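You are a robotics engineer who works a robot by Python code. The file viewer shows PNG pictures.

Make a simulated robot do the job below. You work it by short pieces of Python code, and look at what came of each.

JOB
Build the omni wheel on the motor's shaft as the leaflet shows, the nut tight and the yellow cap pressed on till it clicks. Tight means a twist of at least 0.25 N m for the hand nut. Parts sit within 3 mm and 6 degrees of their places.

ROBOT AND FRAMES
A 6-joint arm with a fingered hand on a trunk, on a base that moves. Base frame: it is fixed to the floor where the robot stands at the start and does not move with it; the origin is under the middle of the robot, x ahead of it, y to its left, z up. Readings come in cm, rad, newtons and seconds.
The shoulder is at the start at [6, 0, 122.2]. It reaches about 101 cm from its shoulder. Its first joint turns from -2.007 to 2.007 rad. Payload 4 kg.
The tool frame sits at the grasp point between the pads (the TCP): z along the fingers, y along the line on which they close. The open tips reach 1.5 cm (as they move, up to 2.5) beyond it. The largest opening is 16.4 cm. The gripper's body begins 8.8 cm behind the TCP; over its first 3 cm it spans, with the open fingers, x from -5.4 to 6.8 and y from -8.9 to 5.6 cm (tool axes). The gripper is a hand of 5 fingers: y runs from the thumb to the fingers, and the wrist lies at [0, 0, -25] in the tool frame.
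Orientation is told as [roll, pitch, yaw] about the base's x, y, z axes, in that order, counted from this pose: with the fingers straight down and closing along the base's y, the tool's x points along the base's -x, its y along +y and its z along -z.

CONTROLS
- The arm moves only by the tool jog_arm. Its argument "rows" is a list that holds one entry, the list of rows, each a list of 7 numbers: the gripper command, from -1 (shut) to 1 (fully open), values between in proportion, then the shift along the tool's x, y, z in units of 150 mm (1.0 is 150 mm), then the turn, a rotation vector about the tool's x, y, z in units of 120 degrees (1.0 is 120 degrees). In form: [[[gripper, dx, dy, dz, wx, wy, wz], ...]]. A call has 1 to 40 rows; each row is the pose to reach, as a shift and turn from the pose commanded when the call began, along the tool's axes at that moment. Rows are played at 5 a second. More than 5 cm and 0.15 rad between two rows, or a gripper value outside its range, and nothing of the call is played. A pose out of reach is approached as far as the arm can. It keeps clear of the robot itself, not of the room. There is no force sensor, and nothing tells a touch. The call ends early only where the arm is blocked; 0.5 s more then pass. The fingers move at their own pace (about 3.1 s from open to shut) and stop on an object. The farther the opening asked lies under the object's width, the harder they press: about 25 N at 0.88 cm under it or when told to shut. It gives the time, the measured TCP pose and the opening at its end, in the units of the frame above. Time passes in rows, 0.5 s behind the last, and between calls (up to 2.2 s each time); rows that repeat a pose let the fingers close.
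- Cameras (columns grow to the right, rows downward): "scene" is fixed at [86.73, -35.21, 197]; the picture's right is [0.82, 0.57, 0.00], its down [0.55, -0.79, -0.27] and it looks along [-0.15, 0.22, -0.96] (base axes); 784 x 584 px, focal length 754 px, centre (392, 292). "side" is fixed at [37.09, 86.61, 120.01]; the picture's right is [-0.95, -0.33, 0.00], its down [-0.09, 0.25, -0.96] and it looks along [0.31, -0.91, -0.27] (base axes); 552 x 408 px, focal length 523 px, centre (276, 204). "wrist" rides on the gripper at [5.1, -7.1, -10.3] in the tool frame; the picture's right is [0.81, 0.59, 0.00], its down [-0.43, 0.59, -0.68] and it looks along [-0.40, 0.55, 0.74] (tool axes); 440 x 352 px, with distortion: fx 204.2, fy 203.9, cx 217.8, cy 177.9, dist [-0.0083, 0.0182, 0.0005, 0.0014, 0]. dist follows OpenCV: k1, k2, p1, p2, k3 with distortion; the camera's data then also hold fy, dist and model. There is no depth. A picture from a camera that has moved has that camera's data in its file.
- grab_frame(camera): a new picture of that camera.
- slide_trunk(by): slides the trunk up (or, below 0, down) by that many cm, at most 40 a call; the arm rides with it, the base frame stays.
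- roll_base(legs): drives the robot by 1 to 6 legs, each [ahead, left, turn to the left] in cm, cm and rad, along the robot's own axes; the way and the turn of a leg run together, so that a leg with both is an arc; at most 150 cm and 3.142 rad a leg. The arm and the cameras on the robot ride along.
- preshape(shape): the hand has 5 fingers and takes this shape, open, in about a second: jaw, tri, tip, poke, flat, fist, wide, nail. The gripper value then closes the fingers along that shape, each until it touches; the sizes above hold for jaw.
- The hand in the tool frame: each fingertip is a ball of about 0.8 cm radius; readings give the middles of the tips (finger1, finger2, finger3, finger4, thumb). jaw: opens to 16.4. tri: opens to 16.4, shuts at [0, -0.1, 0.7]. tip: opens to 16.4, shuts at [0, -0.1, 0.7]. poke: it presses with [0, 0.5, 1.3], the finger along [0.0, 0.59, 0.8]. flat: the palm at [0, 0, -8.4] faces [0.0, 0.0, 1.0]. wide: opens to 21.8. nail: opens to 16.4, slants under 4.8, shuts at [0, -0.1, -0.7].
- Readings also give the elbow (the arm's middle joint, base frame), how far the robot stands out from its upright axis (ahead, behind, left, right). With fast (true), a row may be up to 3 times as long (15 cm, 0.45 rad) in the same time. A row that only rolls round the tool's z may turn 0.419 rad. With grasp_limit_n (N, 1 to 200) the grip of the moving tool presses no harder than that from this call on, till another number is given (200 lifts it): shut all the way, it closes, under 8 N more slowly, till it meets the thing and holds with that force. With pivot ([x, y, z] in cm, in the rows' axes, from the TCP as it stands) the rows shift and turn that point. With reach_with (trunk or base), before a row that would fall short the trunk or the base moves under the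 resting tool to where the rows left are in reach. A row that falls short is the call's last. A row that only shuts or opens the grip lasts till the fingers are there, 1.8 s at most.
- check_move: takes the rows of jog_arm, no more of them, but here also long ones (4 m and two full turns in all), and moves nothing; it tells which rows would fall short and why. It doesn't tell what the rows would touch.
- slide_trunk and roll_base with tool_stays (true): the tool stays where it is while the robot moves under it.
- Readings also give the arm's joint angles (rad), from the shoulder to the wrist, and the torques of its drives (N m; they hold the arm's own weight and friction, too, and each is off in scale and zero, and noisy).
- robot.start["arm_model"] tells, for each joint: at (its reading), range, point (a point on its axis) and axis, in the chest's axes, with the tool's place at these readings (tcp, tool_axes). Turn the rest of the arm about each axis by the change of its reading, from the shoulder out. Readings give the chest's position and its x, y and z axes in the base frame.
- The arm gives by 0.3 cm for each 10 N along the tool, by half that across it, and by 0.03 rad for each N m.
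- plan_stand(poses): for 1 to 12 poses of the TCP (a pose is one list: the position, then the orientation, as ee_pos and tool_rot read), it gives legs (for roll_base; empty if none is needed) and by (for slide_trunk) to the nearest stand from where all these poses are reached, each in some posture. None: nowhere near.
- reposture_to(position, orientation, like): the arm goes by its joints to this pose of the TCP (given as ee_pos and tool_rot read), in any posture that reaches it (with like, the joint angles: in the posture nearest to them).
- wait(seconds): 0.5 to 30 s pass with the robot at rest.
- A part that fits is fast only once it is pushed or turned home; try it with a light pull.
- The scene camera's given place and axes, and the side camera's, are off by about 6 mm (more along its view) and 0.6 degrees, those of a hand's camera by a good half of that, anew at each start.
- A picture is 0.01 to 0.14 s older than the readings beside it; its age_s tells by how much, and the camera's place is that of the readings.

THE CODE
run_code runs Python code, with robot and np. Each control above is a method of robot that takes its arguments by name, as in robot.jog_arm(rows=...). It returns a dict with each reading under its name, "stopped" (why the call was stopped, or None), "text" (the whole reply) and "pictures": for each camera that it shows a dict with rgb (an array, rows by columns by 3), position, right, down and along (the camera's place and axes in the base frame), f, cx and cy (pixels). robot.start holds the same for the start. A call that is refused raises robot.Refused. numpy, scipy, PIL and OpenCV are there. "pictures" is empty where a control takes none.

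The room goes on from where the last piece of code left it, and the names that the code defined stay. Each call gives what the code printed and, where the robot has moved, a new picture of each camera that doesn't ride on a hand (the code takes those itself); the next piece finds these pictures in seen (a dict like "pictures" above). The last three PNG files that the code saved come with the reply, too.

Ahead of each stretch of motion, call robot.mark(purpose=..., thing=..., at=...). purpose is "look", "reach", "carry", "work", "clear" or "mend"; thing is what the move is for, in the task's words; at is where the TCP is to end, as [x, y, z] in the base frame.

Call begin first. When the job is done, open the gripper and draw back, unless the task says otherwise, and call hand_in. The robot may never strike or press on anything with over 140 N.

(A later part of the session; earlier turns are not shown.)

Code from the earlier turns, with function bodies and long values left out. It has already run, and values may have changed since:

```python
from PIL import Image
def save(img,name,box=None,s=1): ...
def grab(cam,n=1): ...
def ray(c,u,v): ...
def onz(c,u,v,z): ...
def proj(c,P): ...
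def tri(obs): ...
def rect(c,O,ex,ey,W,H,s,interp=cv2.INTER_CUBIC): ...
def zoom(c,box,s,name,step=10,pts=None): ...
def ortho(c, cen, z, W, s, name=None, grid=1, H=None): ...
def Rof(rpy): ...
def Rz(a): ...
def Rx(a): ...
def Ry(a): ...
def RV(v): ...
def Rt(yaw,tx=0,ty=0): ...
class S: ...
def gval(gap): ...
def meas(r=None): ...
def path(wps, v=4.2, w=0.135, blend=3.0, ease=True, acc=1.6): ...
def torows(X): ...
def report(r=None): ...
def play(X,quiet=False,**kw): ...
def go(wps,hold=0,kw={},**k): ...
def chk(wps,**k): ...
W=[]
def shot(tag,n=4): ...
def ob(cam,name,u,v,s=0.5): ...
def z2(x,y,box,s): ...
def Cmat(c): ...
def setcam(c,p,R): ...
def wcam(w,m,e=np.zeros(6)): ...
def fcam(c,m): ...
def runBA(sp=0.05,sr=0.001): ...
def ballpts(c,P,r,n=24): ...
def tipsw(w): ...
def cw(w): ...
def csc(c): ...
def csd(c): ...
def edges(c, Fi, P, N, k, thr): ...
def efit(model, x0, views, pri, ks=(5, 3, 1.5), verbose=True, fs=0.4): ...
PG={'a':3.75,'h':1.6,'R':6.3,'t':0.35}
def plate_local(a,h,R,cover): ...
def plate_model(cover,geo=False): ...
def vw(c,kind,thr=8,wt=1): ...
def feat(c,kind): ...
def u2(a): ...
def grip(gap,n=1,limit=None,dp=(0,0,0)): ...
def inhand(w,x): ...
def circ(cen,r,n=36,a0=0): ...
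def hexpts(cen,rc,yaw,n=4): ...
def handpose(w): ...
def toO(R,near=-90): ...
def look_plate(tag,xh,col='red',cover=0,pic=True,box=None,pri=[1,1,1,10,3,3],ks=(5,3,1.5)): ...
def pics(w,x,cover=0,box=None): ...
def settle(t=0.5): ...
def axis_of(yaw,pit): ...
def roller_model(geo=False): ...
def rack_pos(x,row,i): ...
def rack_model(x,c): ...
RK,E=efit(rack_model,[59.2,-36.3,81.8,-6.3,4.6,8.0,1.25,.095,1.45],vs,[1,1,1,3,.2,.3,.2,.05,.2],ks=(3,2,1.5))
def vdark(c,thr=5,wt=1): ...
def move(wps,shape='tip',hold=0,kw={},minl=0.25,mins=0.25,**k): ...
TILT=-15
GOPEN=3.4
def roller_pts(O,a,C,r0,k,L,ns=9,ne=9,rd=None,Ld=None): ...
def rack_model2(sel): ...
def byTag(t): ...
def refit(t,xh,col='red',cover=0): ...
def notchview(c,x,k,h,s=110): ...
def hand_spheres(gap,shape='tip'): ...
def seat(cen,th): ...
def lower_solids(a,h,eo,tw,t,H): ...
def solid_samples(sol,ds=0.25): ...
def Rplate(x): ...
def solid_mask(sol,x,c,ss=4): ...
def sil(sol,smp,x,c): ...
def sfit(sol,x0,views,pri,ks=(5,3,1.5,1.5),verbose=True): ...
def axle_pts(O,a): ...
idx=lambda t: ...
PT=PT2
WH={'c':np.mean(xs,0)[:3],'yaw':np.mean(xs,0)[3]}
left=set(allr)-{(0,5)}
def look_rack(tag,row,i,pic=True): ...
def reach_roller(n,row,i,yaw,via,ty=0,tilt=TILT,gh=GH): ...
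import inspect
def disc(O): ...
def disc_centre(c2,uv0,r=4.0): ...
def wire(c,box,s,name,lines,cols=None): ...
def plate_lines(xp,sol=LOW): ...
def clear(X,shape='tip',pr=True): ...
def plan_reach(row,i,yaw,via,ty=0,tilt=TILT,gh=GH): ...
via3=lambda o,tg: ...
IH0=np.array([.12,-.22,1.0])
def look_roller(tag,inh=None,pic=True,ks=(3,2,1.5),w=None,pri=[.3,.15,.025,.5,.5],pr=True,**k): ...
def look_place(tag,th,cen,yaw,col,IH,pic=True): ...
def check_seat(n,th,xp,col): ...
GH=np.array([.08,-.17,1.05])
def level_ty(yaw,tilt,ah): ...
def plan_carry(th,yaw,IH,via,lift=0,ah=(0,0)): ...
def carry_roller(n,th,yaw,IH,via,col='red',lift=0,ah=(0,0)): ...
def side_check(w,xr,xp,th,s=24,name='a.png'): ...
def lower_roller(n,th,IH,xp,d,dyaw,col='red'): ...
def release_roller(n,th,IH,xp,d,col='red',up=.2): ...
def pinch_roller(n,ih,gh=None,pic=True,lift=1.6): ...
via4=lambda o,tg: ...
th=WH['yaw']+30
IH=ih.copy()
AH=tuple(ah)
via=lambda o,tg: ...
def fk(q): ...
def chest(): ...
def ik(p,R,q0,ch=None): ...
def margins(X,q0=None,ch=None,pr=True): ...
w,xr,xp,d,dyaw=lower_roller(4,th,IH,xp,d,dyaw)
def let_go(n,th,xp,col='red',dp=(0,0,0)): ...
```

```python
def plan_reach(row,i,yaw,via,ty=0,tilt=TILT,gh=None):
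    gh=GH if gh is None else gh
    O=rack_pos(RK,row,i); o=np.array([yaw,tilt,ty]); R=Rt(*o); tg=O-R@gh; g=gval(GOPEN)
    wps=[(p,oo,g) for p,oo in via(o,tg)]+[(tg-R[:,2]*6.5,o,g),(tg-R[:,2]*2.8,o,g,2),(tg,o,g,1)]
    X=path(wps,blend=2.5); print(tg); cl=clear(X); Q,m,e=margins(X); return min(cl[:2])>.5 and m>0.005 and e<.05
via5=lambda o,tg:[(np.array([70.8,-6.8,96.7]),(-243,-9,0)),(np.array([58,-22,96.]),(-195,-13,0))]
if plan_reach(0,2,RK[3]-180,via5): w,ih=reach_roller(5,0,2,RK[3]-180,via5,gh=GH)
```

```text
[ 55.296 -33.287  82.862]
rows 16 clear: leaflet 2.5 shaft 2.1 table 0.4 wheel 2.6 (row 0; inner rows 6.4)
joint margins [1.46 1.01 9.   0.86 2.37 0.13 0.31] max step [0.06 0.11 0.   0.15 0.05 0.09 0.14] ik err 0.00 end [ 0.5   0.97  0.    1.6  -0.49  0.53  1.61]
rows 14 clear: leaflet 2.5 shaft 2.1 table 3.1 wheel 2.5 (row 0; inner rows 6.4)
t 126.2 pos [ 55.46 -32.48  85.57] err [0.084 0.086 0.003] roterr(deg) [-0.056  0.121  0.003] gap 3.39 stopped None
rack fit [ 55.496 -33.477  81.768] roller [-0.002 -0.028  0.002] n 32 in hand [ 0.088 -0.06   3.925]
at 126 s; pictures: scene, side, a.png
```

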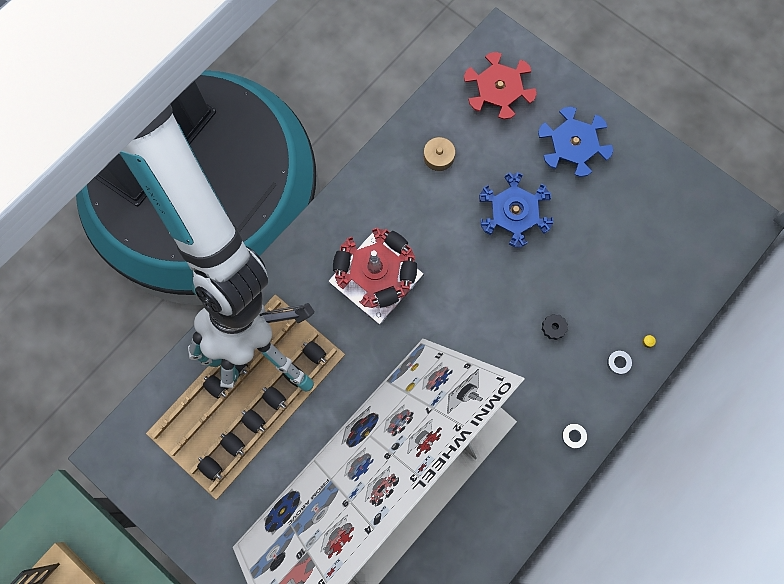

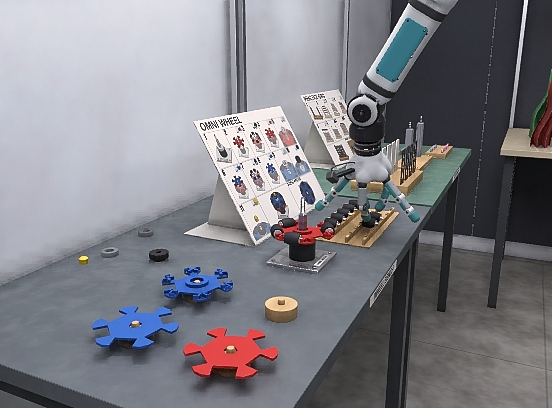

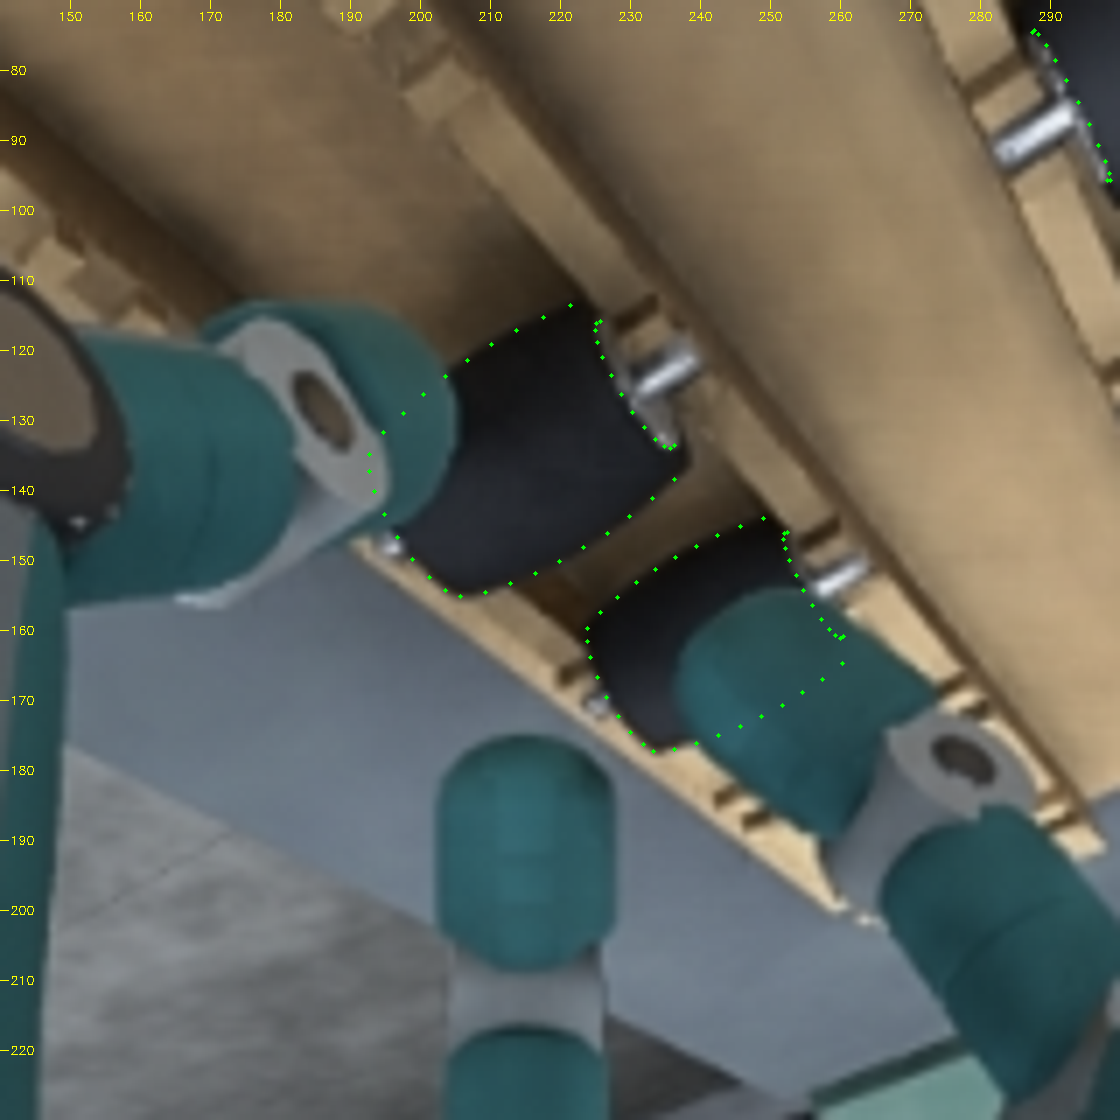

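```python
def try_carry(n,th,yaw,IH,AH,via,col='red'):
    wps,tg=plan_carry(th,yaw,IH,via,0,AH); X=path(wps,v=3.8,acc=1.3,blend=2.2); cl=clear(X,'hold'); Q,m,e=margins(X)
    ok=min(cl[:2])>.5 and m>.005 and e<.05 and 2.15<S.r['finger_gap']<2.6 and np.abs(IH-IH0).max()<.25 and np.abs(AH).max()<4.5
    if not ok: print('NOT CARRIED'); return [None]*5
    return carry_roller(n,th,yaw,IH,via,col,ah=AH)
w,xr,ih,ah=pinch_roller(5,ih,pic=False); left.discard((0,2))
th=WH['yaw']+150; IH=ih.copy(); AH=tuple(ah)
via=lambda o,tg:[(S.p+[0,.5,4],S.o),(np.array([55,-22,96.5]),(-170,-16,0)),(np.array([58.5,-7,96.]),o),(tg+[0,0,1.7]+u2(th)*1.2+[0,0,3.5],o)]
w,xr,xp,d,dyaw=try_carry(5,th,th+90-360,IH,AH,via)
```

```text
t 129.2 pos [ 55.33 -33.41  84.47] err [0.04  0.002 0.052] roterr(deg) [-0.056  0.121  0.003] gap 2.4 stopped None
[[9.81, -3.28, 0.08], [1.18, 1.6, 0.57], [-1.08, 1.65, 0.65], [-9.99, -3.29, -0.04], [-0.01, -1.95, 0.58]]
roller in hand [ 0.189 -0.256  0.97  -0.434 -0.046] n 27 gap 2.4
rows 15 clear: leaflet 8.1 shaft 1.3 table 3.2 wheel -0.7 (row 14; inner rows 6.1)
joint margins [1.46 0.81 9.   0.5  2.04 0.83 1.42] max step [0.06 0.08 0.   0.08 0.07 0.05 0.08] ik err 0.00 end [ 0.04  0.69  0.    1.97 -0.82  0.26  1.34]
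rows 15 clear: leaflet 8.1 shaft 1.3 table 3.2 wheel -0.7 (row 14; inner rows 6.1)
t 133.3 pos [60.49 -6.68 89.09] err [-0.055 -0.034  0.011] roterr(deg) [ 0.063  0.309 -0.22 ] gap 2.4 stopped None
roller in hand [ 0.21  -0.252  0.999  0.221  0.071] n 22 gap 2.4
sfit [65.279 -9.772 85.925 -4.853 -0.196 -0.136] bias 0.31 n [100] medres 0.264 sig [0.026 0.028 0.029 0.155]
to seat: radial 0.01 tang -0.07 z -1.60  dyaw -0.4 pitch 0.2
at 133 s; pictures: scene, side, a.png, b.png
```

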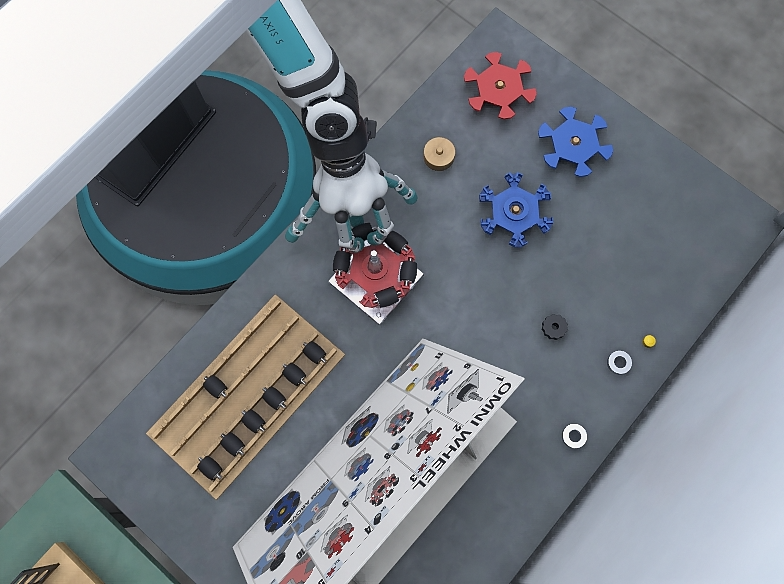

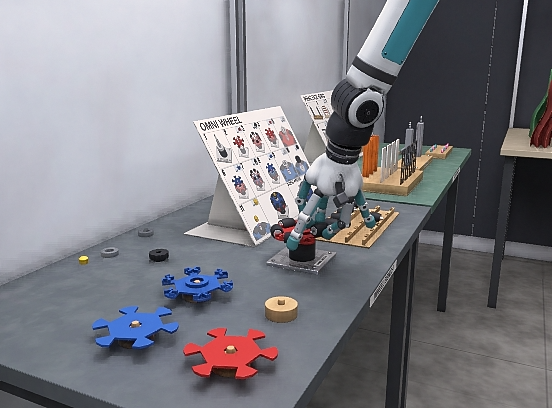

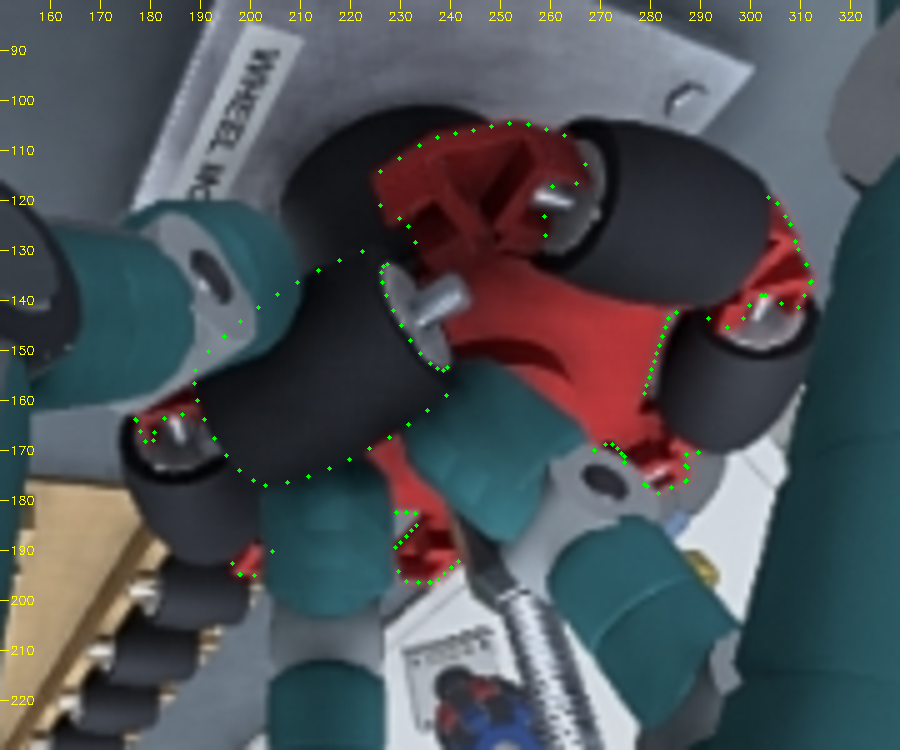

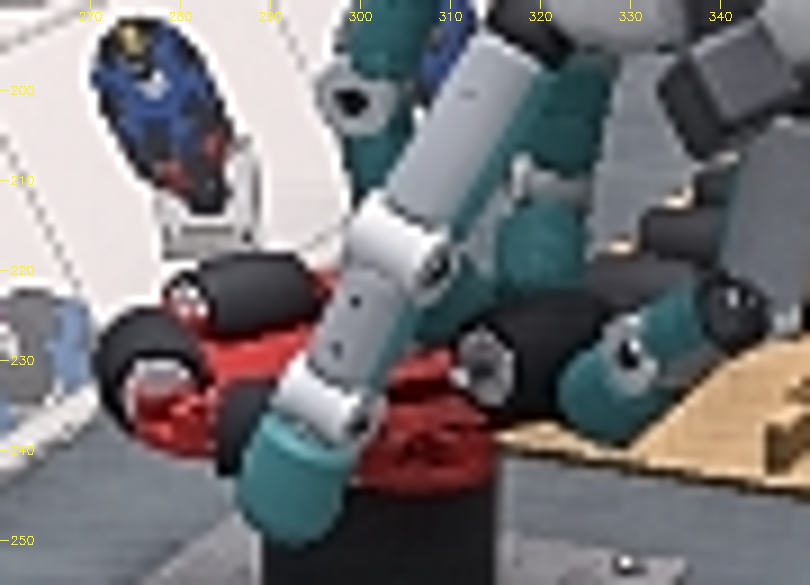

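```python
side_check(w,xr,xp,th,20,'b.png')
```

```text
at 133 s; pictures: b.png
```

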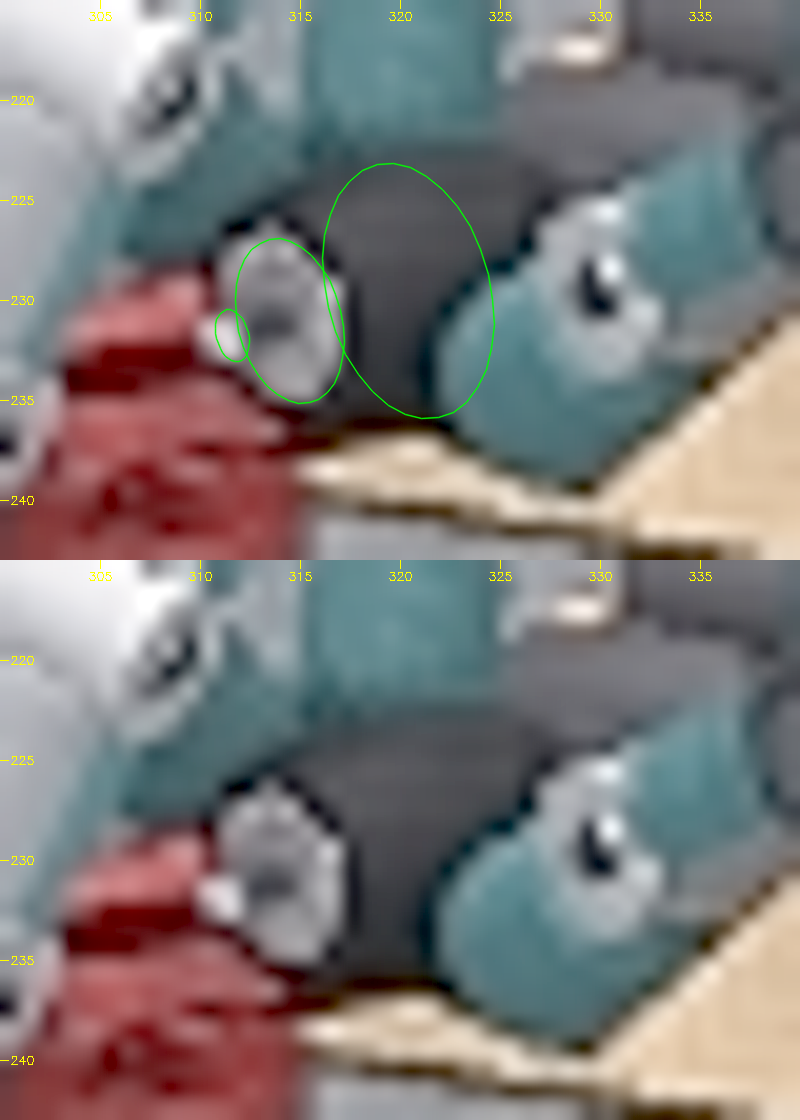

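```python
XS=np.array([65.04,-9.50,85.86])
def release_roller(n,th,IH,xp,d,col='red',up=.2):
    assert np.abs(d[:2]).max()<.3 and -2<d[2]<-.35
    wps=([(S.p+d*[1,1,0]+[0,0,-.3],S.o,S.g,.6)] if d[2]<-1.1 else [])+[(S.p+d+[0,0,up],S.o,S.g,.5)]
    play(path(wps,blend=.2))
    w,xr,xp,d,dyaw=look_place('r%dg'%n,th,xp[:3],xp[3],col,IH,True)
    globals().update(w=w,xr=xr,xp=xp,d=d)
    if abs(d@u2(th))>.19 or abs(d@u2(th+90))>.15 or max(abs(xp[4]),abs(xp[5]))>1.6 or d[2]<-.42: print('NOT RELEASED'); return None
    return let_go(n,th,xp,col)
xq=release_roller(5,th,IH,xp,d)
```

```text
t 134.4 pos [60.58 -6.54 87.7 ] err [0.003 0.038 0.023] roterr(deg) [ 0.11   0.277 -0.22 ] gap 2.4 stopped None
roller in hand [ 0.211 -0.246  0.996 -0.083  0.069] n 26 gap 2.4
sfit [65.278 -9.835 85.917 -5.705 -0.318  0.07 ] bias 0.40 n [96] medres 0.259 sig [0.022 0.029 0.026 0.201]
to seat: radial -0.01 tang 0.04 z -0.21  dyaw -0.9 pitch 0.1
t 136.7 pos [59.78 -5.92 90.38] err [ 0.045  0.073 -0.116] roterr(deg) [ 0.022 -0.055 -0.052] gap 3.22 stopped None
sfit [65.22  -9.709 85.838 -5.266 -0.204 -0.162] bias 0.15 n [144] medres 0.239 sig [0.023 0.028 0.032 0.182]
fit [ 60.99   -6.625  86.099 234.812   1.138] n [32] medres 0.152
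seated? radial -0.02 tang -0.08 (if z is right), pitch 1.1
at 137 s; pictures: scene, side, a.png, b.png
```

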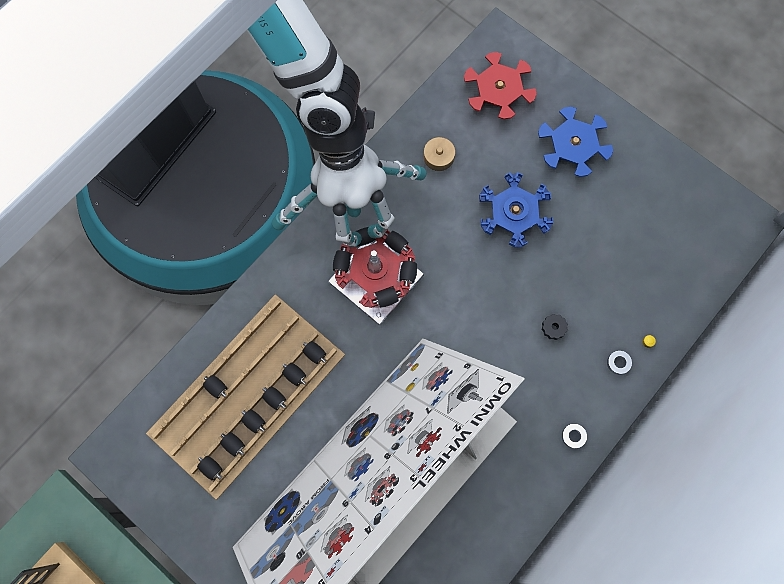

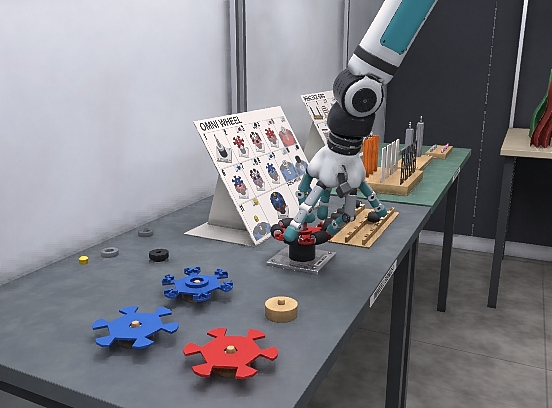

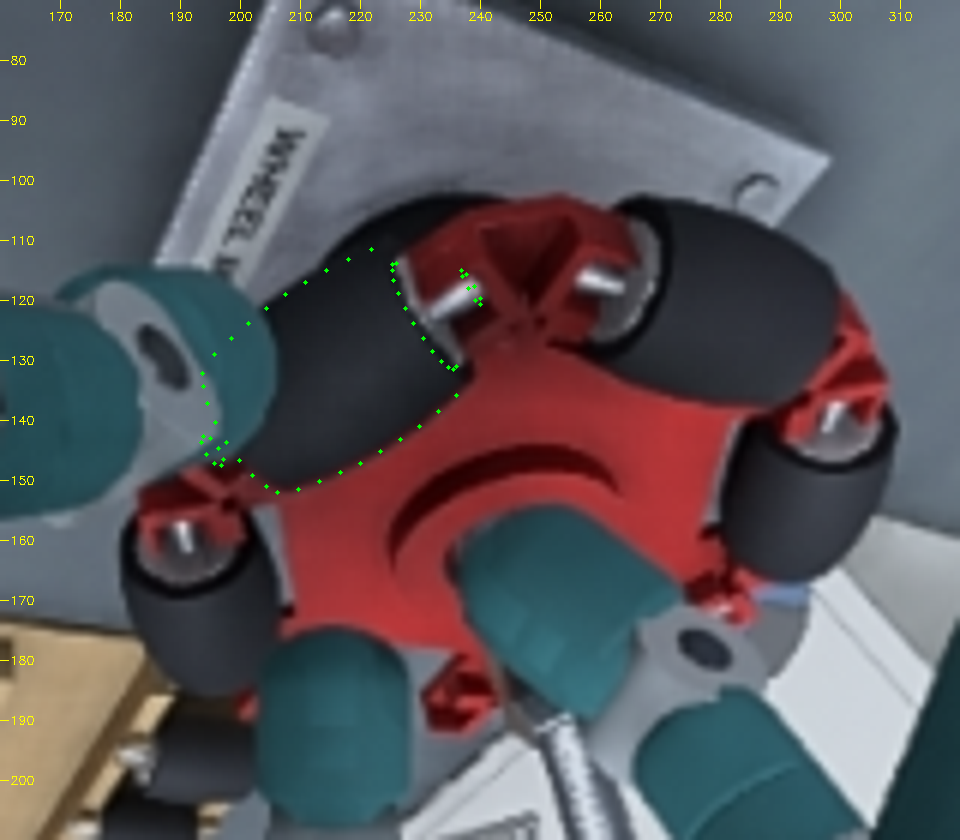

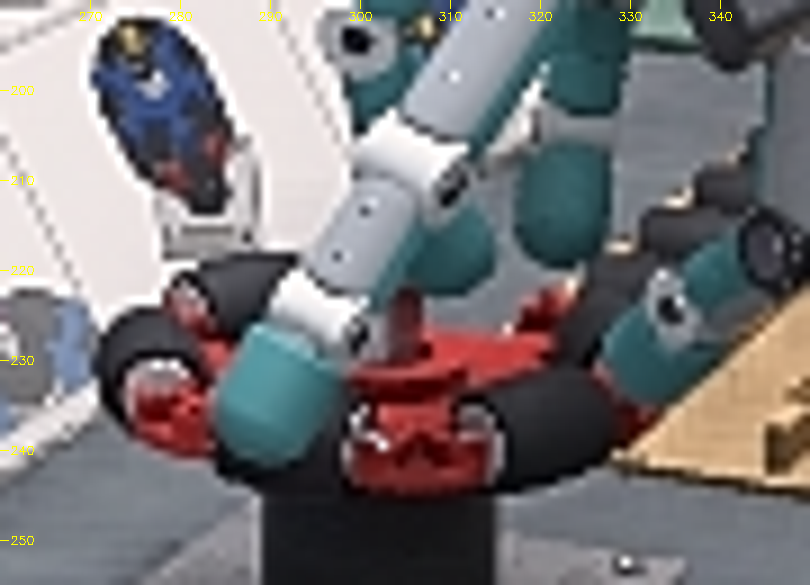

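```python
via6=lambda o,tg:[(np.array([58,-6.5,96.5]),(-118,-15,0)),(np.array([55,-32,95.]),(-25,-15,0))]
if plan_reach(0,3,RK[3],via6): w,ih=reach_roller(6,0,3,RK[3],via6,gh=GH)
```

```text
[ 54.925 -38.081  82.862]
rows 22 clear: leaflet 6.3 shaft 2.9 table 0.4 wheel 2.6 (row 0; inner rows 7.0)
joint margins [1.19 0.8  9.   0.51 2.34 0.38 0.63] max step [0.06 0.11 0.   0.14 0.16 0.07 0.33] ik err 0.00 end [ 0.75  1.17  0.    1.18  0.26  0.97 -2.37]
rows 19 clear: leaflet 7.6 shaft 2.9 table 3.1 wheel 2.7 (row 0; inner rows 7.0)
t 141.7 pos [ 54.89 -38.9   85.66] err [ 0.045 -0.099  0.093] roterr(deg) [ 0.132  0.043 -0.02 ] gap 3.32 stopped None
rack fit [ 54.859 -37.985  81.806] roller [0.009 0.004 0.002] n 31 in hand [ 0.071 -0.149  3.941]
at 142 s; pictures: scene, side, a.png
```

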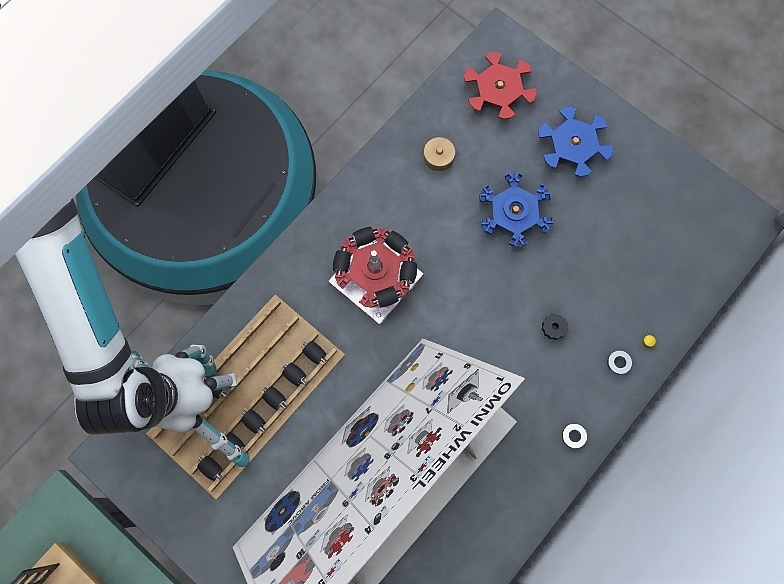

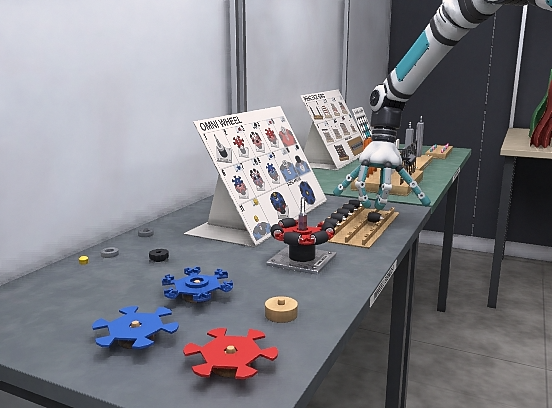

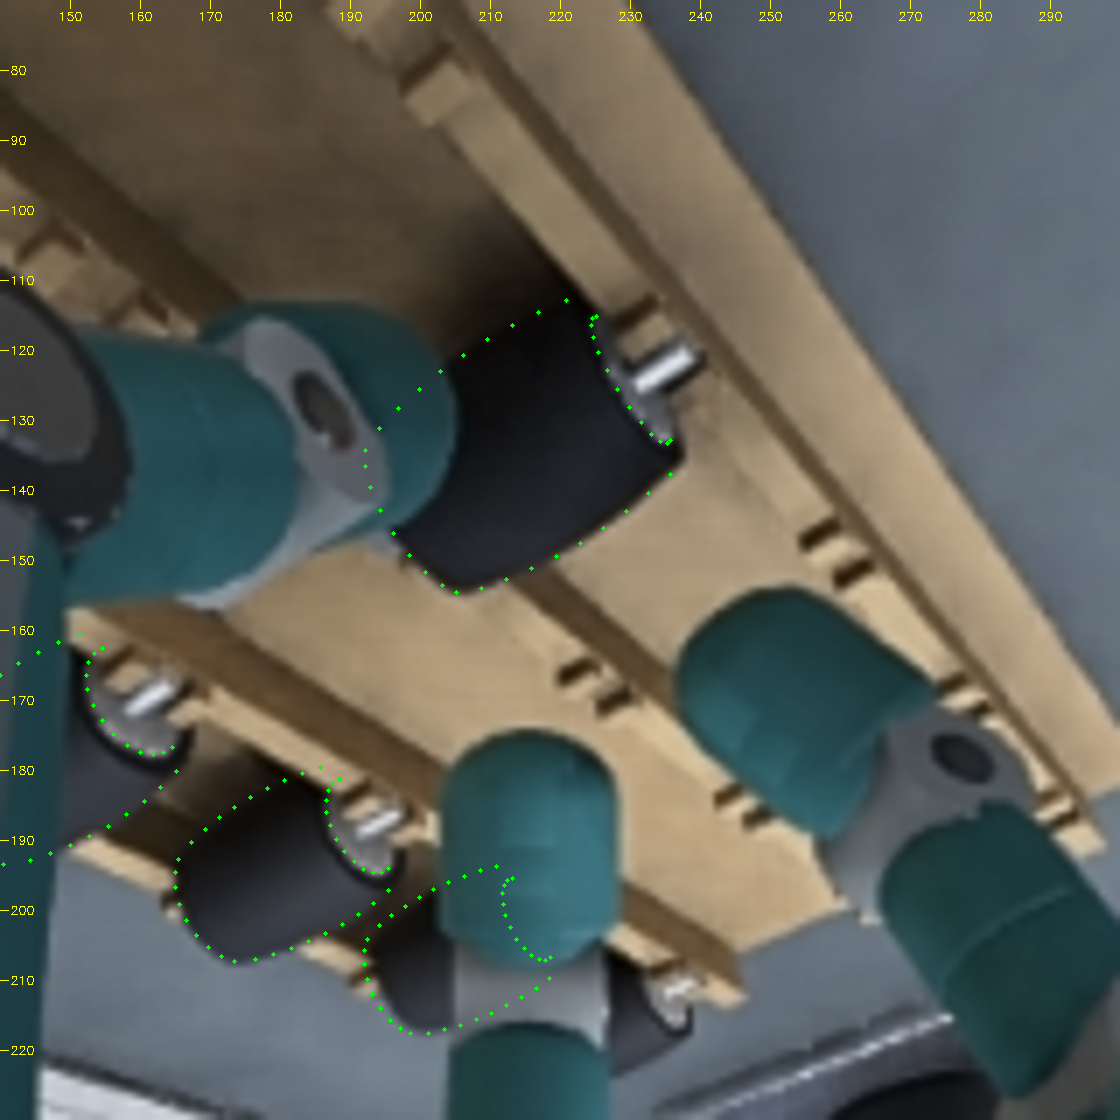

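```python
w,xr,ih,ah=pinch_roller(6,ih,pic=False); left.discard((0,3))
th=WH['yaw']-90; IH=ih.copy(); AH=tuple(ah)
via=lambda o,tg:[(S.p+[0,.8,4],S.o),(np.array([63,-19,93.]),o),(tg+[0,0,1.7]+u2(th)*.3+[0,0,2.],o)]
w,xr,xp,d,dyaw=try_carry(6,th,th+90,IH,AH,via)
```

```text
t 144.8 pos [ 54.8  -37.92  84.42] err [-0.138  0.119  0.041] roterr(deg) [ 0.132  0.043 -0.02 ] gap 2.22 stopped None
[[9.01, -2.89, 0.45], [1.26, 1.67, 0.68], [-1.09, 1.58, 0.7], [-9.57, -3.11, 0.16], [0.0, -2.01, 0.72]]
roller in hand [ 0.15  -0.251  0.998 -0.09  -0.14 ] n 26 gap 2.22
rows 11 clear: leaflet 3.6 shaft 1.9 table 3.0 wheel -0.7 (row 10; inner rows 5.2)
joint margins [1.21 1.22 9.   1.16 2.44 0.41 0.64] max step [0.05 0.05 0.   0.05 0.02 0.03 0.03] ik err 0.00 end [ 0.38  0.97  0.    1.39  0.42  0.93 -2.15]
rows 11 clear: leaflet 3.6 shaft 1.9 table 3.0 wheel -0.7 (row 10; inner rows 5.2)
t 148.0 pos [ 64.77 -15.    89.13] err [ 0.08  -0.103  0.026] roterr(deg) [ 0.122  0.118 -0.138] gap 2.26 stopped None
roller in hand [ 0.145 -0.269  1.    -0.154  0.05 ] n 22 gap 2.26
sfit [65.185 -9.272 85.872 -5.222  0.33   0.082] bias 0.32 n [97] medres 0.328 sig [0.015 0.036 0.031 0.2  ]
to seat: radial -0.04 tang -0.13 z -1.63  dyaw 0.1 pitch -0.3
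at 148 s; pictures: scene, side, a.png, b.png
```

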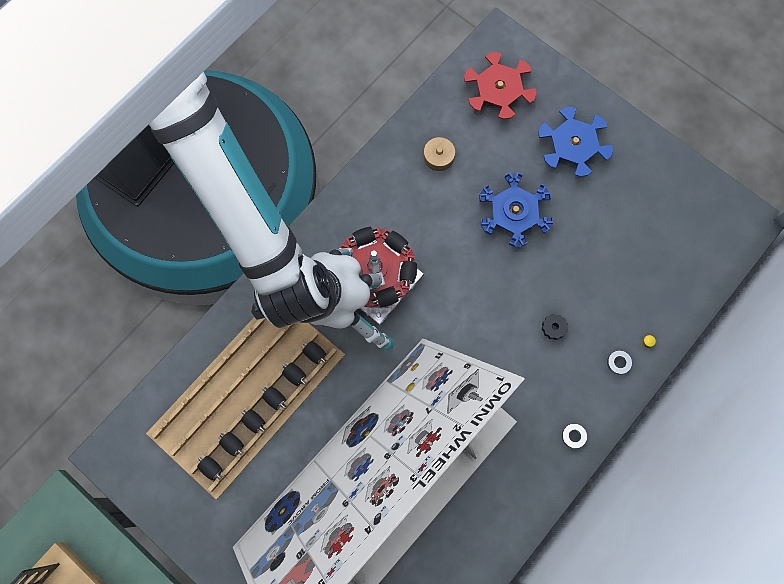

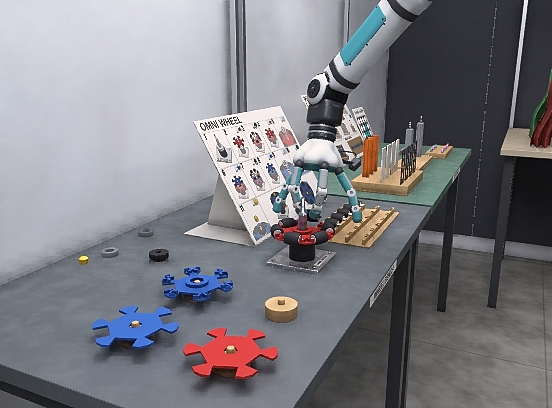

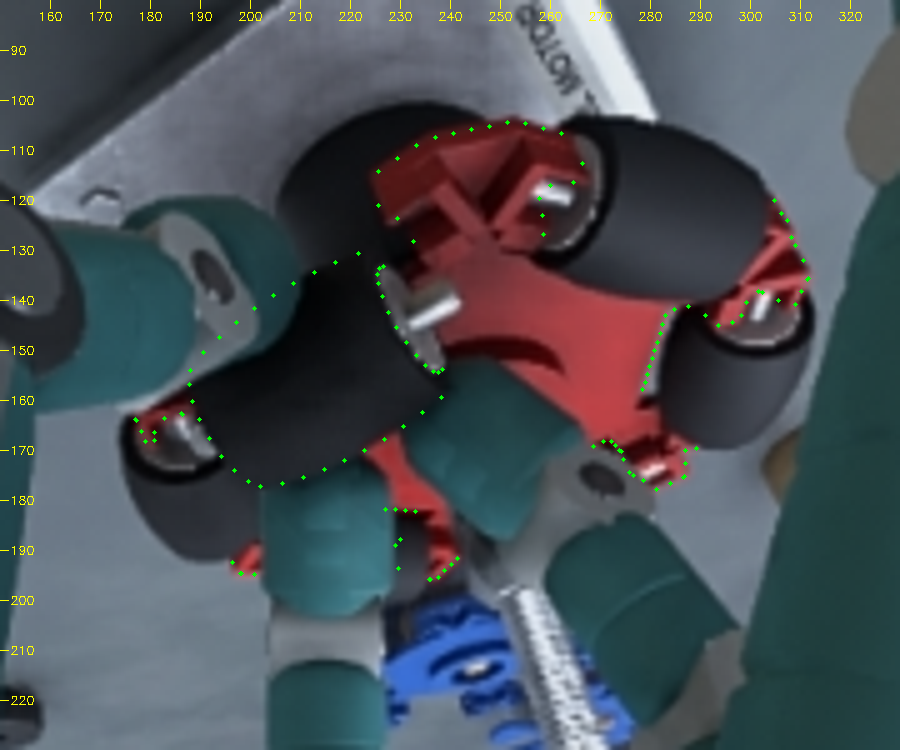

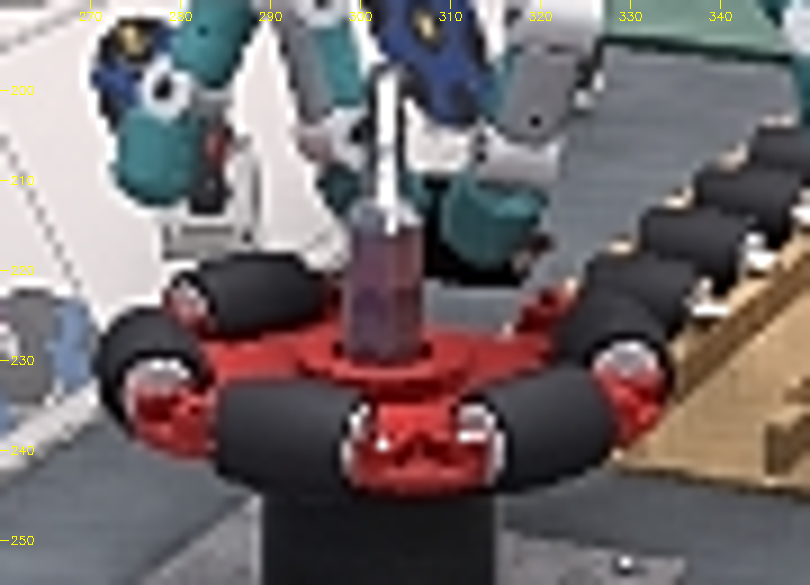

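```python
xq=release_roller(6,th,IH,xp,d)
```

```text
t 149.2 pos [ 64.46 -14.95  87.68] err [-0.108 -0.106  0.003] roterr(deg) [ 0.122  0.118 -0.138] gap 2.26 stopped None
roller in hand [ 0.137 -0.266  1.006  0.065  0.01 ] n 26 gap 2.26
sfit [65.123 -9.28  85.876 -5.148  0.309 -0.468] bias 0.31 n [87] medres 0.22 sig [0.021 0.042 0.037 0.248]
to seat: radial 0.01 tang 0.10 z -0.14  dyaw 0.0 pitch -0.2
t 151.6 pos [ 64.55 -15.81  90.35] err [ 0.069  0.057 -0.146] roterr(deg) [ 0.272  0.103 -0.077] gap 3.34 stopped None
sfit [65.121 -9.244 85.805 -5.361  0.363 -0.058] bias 0.18 n [140] medres 0.202 sig [0.015 0.032 0.034 0.154]
fit [ 64.565 -14.417  86.067  -6.588   1.478] n [32] medres 0.186
seated? radial -0.05 tang -0.07 (if z is right), pitch 1.5
at 152 s; pictures: scene, side, a.png, b.png
```

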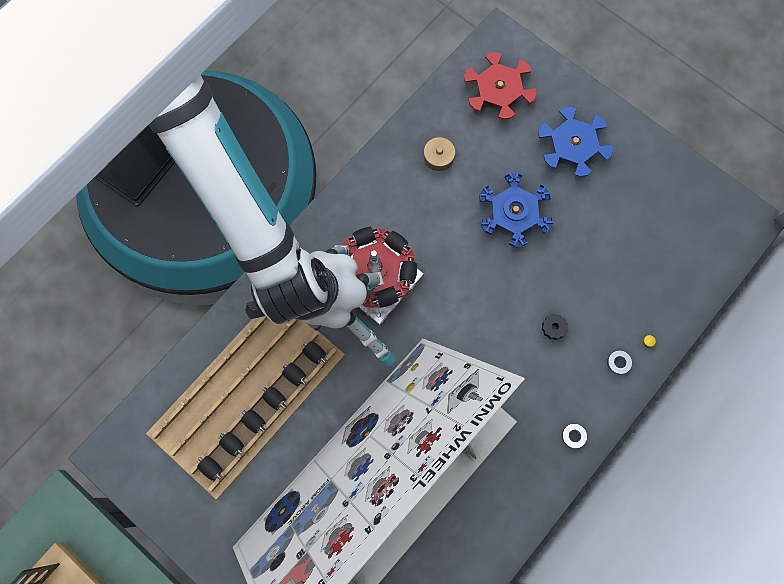

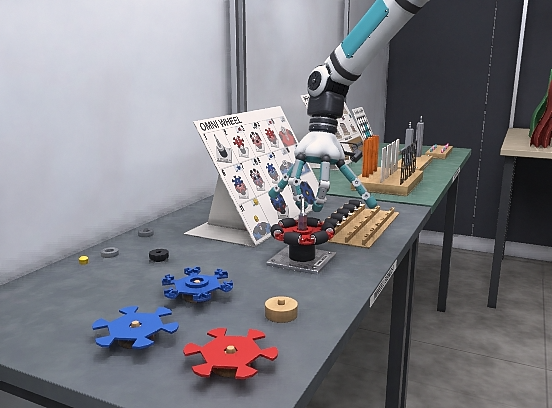

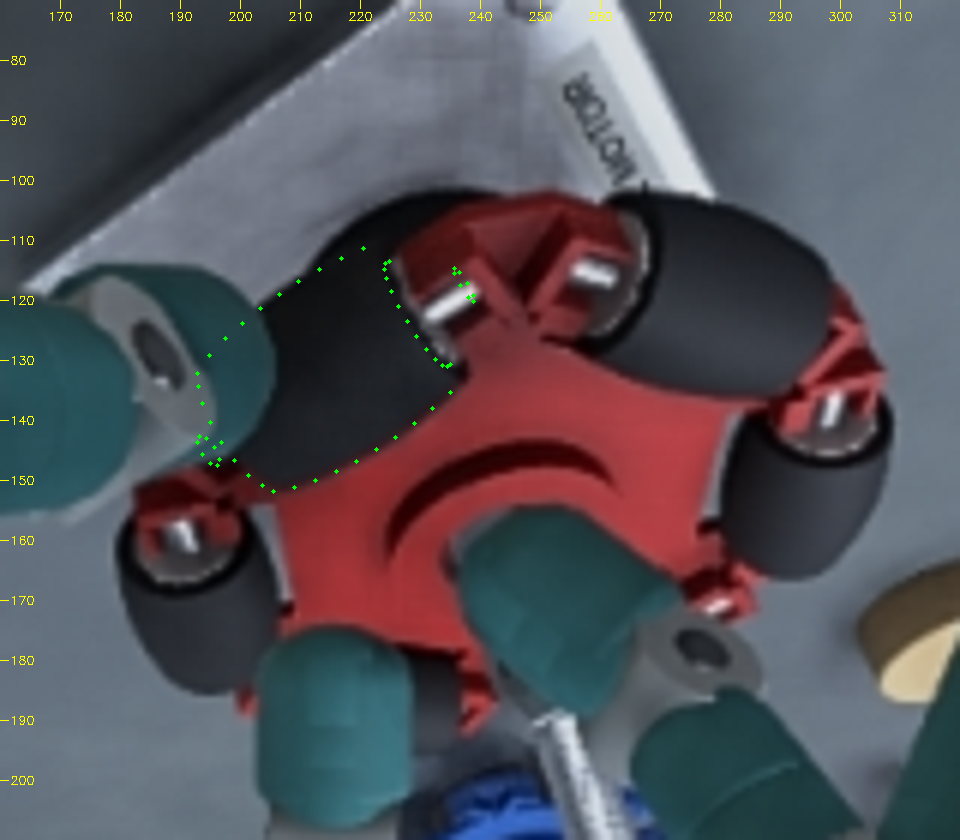

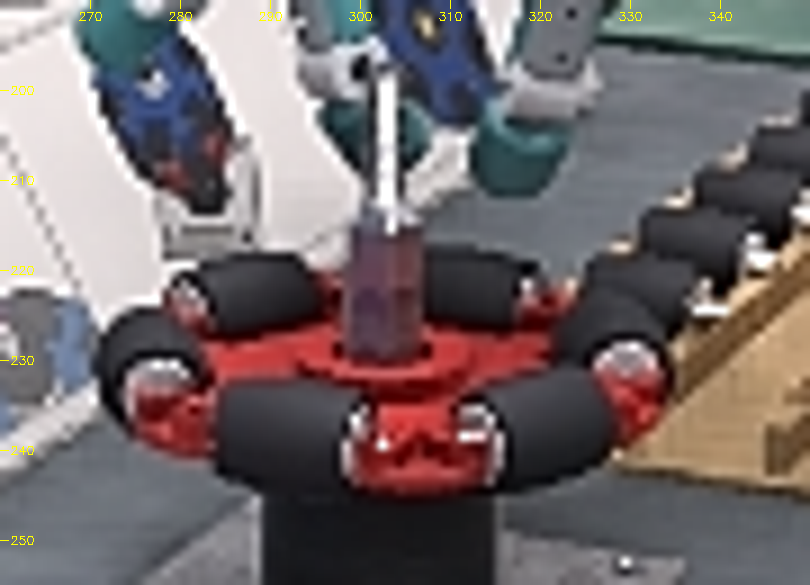

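```python
print(PT)
RC=np.array([63.36,29.95,81.9]); BC=np.array([79.3,28.15,81.9]); BL=np.array([77.6,12.23,81.9])
for w_ in W[1:33]:
    c=cw(w_); print(w_['tag'],[ (proj(c,P[None])[0].round(0).tolist(),round(float(np.linalg.norm(P-c['position'])),0)) for P in(RC,BC,BL) if (P-c['position'])@c['along']>0])
```

```text
{'cap': array([106.333,   6.04 ,  80.717]), 'mA': array([60.203, -3.53 , 80.447]), 'mB': array([71.061, -4.713, 80.446]), 'mC': array([ 69.901, -15.592,  80.448]), 'mD': array([ 59.028, -14.401,  80.452]), 'nut': array([92.909, -0.471, 81.324]), 'pegBL': array([77.596, 12.225, 82.406]), 'pegBT': array([79.32 , 28.147, 82.395]), 'pegRL': array([61.579, 13.964, 82.388]), 'pegRT': array([63.361, 29.937, 82.405]), 'rkFL': array([ 68.136, -22.547,  80.047]), 'rkFR': array([ 64.86 , -51.302,  80.047]), 'rkNL': array([ 53.261, -20.865,  80.047]), 'rkNR': array([ 50.002, -49.732,  80.049]), 'sA': array([61.157, -4.716, 80.697]), 'sB': array([69.911, -5.693, 80.69 ]), 'sC': array([ 68.957, -14.444,  80.696]), 'sD': array([ 60.201, -13.454,  80.693]), 'top': array([65.069, -9.558, 93.038]), 'w1': array([104.229,   0.485,  80.632]), 'w2': array([104.231, -13.13 ,  80.538])}
p1 [([369.0, 258.0], 74.0), ([315.0, 275.0], 78.0), ([285.0, 259.0], 65.0)]
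p2 [([425.0, 183.0], 53.0), ([351.0, 228.0], 57.0), ([294.0, 210.0], 46.0)]
p3 [([353.0, 122.0], 25.0), ([295.0, 218.0], 34.0), ([190.0, 211.0], 31.0)]
p4 [([434.0, 165.0], 21.0), ([325.0, 266.0], 30.0), ([194.0, 260.0], 26.0)]
p5 [([432.0, 168.0], 21.0), ([325.0, 267.0], 31.0), ([195.0, 261.0], 26.0)]
p6 [([1121.0, -247.0], 44.0), ([542.0, 130.0], 47.0), ([388.0, 145.0], 36.0)]
p7 [([459.0, 67.0], 28.0), ([400.0, 177.0], 39.0), ([291.0, 219.0], 34.0)]
p8 [([522.0, 80.0], 25.0), ([425.0, 199.0], 37.0), ([300.0, 243.0], 32.0)]
p9 [([437.0, 229.0], 27.0), ([342.0, 292.0], 38.0), ([230.0, 288.0], 32.0)]
p10 [([441.0, 233.0], 27.0), ([343.0, 295.0], 38.0), ([230.0, 289.0], 32.0)]
p11 [([440.0, 232.0], 27.0), ([342.0, 295.0], 38.0), ([229.0, 290.0], 32.0)]
p12 [([439.0, 232.0], 27.0), ([342.0, 294.0], 38.0), ([230.0, 290.0], 32.0)]
p13 [([430.0, 222.0], 27.0), ([340.0, 287.0], 38.0), ([230.0, 282.0], 32.0)]
p14 [([430.0, 221.0], 27.0), ([339.0, 286.0], 38.0), ([230.0, 281.0], 32.0)]
p15 [([395.0, 185.0], 29.0), ([326.0, 255.0], 39.0), ([227.0, 250.0], 34.0)]
p16 [([478.0, 113.0], 28.0), ([400.0, 212.0], 39.0), ([288.0, 243.0], 34.0)]
p17 [([496.0, 116.0], 27.0), ([407.0, 216.0], 39.0), ([292.0, 248.0], 33.0)]
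p18 [([498.0, 114.0], 27.0), ([408.0, 215.0], 38.0), ([292.0, 248.0], 33.0)]
p19 [([483.0, 113.0], 28.0), ([403.0, 212.0], 39.0), ([290.0, 244.0], 34.0)]
p20 [([195.0, 243.0], 34.0), ([104.0, 238.0], 41.0), ([25.0, 179.0], 31.0)]
p21 [([194.0, 260.0], 33.0), ([97.0, 253.0], 40.0), ([7.0, 198.0], 30.0)]
p22 [([194.0, 259.0], 33.0), ([97.0, 253.0], 40.0), ([7.0, 197.0], 30.0)]
p23 [([194.0, 259.0], 33.0), ([97.0, 252.0], 40.0), ([7.0, 197.0], 30.0)]
p24 [([194.0, 259.0], 33.0), ([97.0, 252.0], 40.0), ([7.0, 197.0], 30.0)]
p25 [([195.0, 252.0], 34.0), ([101.0, 245.0], 40.0), ([16.0, 188.0], 30.0)]
p26 [([195.0, 252.0], 34.0), ([101.0, 245.0], 40.0), ([16.0, 188.0], 30.0)]
p27 [([312.0, 246.0], 52.0), ([244.0, 259.0], 54.0), ([217.0, 224.0], 41.0)]
p28 [([316.0, 258.0], 51.0), ([244.0, 271.0], 53.0), ([216.0, 237.0], 39.0)]
p29 [([318.0, 269.0], 50.0), ([244.0, 281.0], 52.0), ([215.0, 248.0], 38.0)]
p30 [([323.0, 281.0], 49.0), ([245.0, 293.0], 51.0), ([215.0, 261.0], 37.0)]
p31 [([322.0, 281.0], 49.0), ([244.0, 293.0], 51.0), ([214.0, 262.0], 37.0)]
r1a [([339.0, 256.0], 89.0), ([295.0, 268.0], 92.0), ([281.0, 264.0], 76.0)]
at 152 s; pictures: none, as the robot has not moved
```

```python
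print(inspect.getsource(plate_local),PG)
A=[ortho(cw(byTag('p3')),RC,81.9,15,45),ortho(csc(W[-1]['scene']),RC,81.9,15,45)]
B=[ortho(cw(byTag('p4')),BC,81.9,15,45),ortho(cw(byTag('p4')),BL,82.45,15,45)]
Image.fromarray(np.vstack([np.hstack(A),np.hstack(B)])).save('a.png')
for t in('p21','p22','p25','p30'):
    w_=byTag(t); print(t,w_['tips'].round(2).tolist(),w_['co'])
zoom(cw(byTag('p25')),(40,0,400,288),3.3,'b.png',20);
```

```text
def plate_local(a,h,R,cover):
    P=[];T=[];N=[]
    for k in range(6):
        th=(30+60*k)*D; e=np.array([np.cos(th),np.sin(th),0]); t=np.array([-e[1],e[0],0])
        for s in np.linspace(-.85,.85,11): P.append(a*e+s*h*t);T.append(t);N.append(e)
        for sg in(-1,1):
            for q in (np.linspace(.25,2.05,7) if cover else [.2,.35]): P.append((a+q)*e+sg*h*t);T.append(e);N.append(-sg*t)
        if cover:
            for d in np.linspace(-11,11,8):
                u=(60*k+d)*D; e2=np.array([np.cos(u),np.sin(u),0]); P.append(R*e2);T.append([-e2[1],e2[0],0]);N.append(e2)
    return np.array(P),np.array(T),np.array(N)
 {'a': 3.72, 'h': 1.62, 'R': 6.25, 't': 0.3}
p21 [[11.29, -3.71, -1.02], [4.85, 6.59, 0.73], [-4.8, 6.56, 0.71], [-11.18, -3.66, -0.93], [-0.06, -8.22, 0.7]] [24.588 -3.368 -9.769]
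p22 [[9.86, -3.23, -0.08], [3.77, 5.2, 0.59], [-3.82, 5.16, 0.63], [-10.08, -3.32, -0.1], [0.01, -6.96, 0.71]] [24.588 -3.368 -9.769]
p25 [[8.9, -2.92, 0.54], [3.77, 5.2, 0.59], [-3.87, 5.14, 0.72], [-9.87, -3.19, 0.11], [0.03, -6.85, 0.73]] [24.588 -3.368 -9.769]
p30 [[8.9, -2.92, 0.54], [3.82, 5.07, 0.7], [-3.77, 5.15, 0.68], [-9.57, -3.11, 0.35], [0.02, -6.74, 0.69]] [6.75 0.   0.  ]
at 152 s; pictures: a.png, b.png
```

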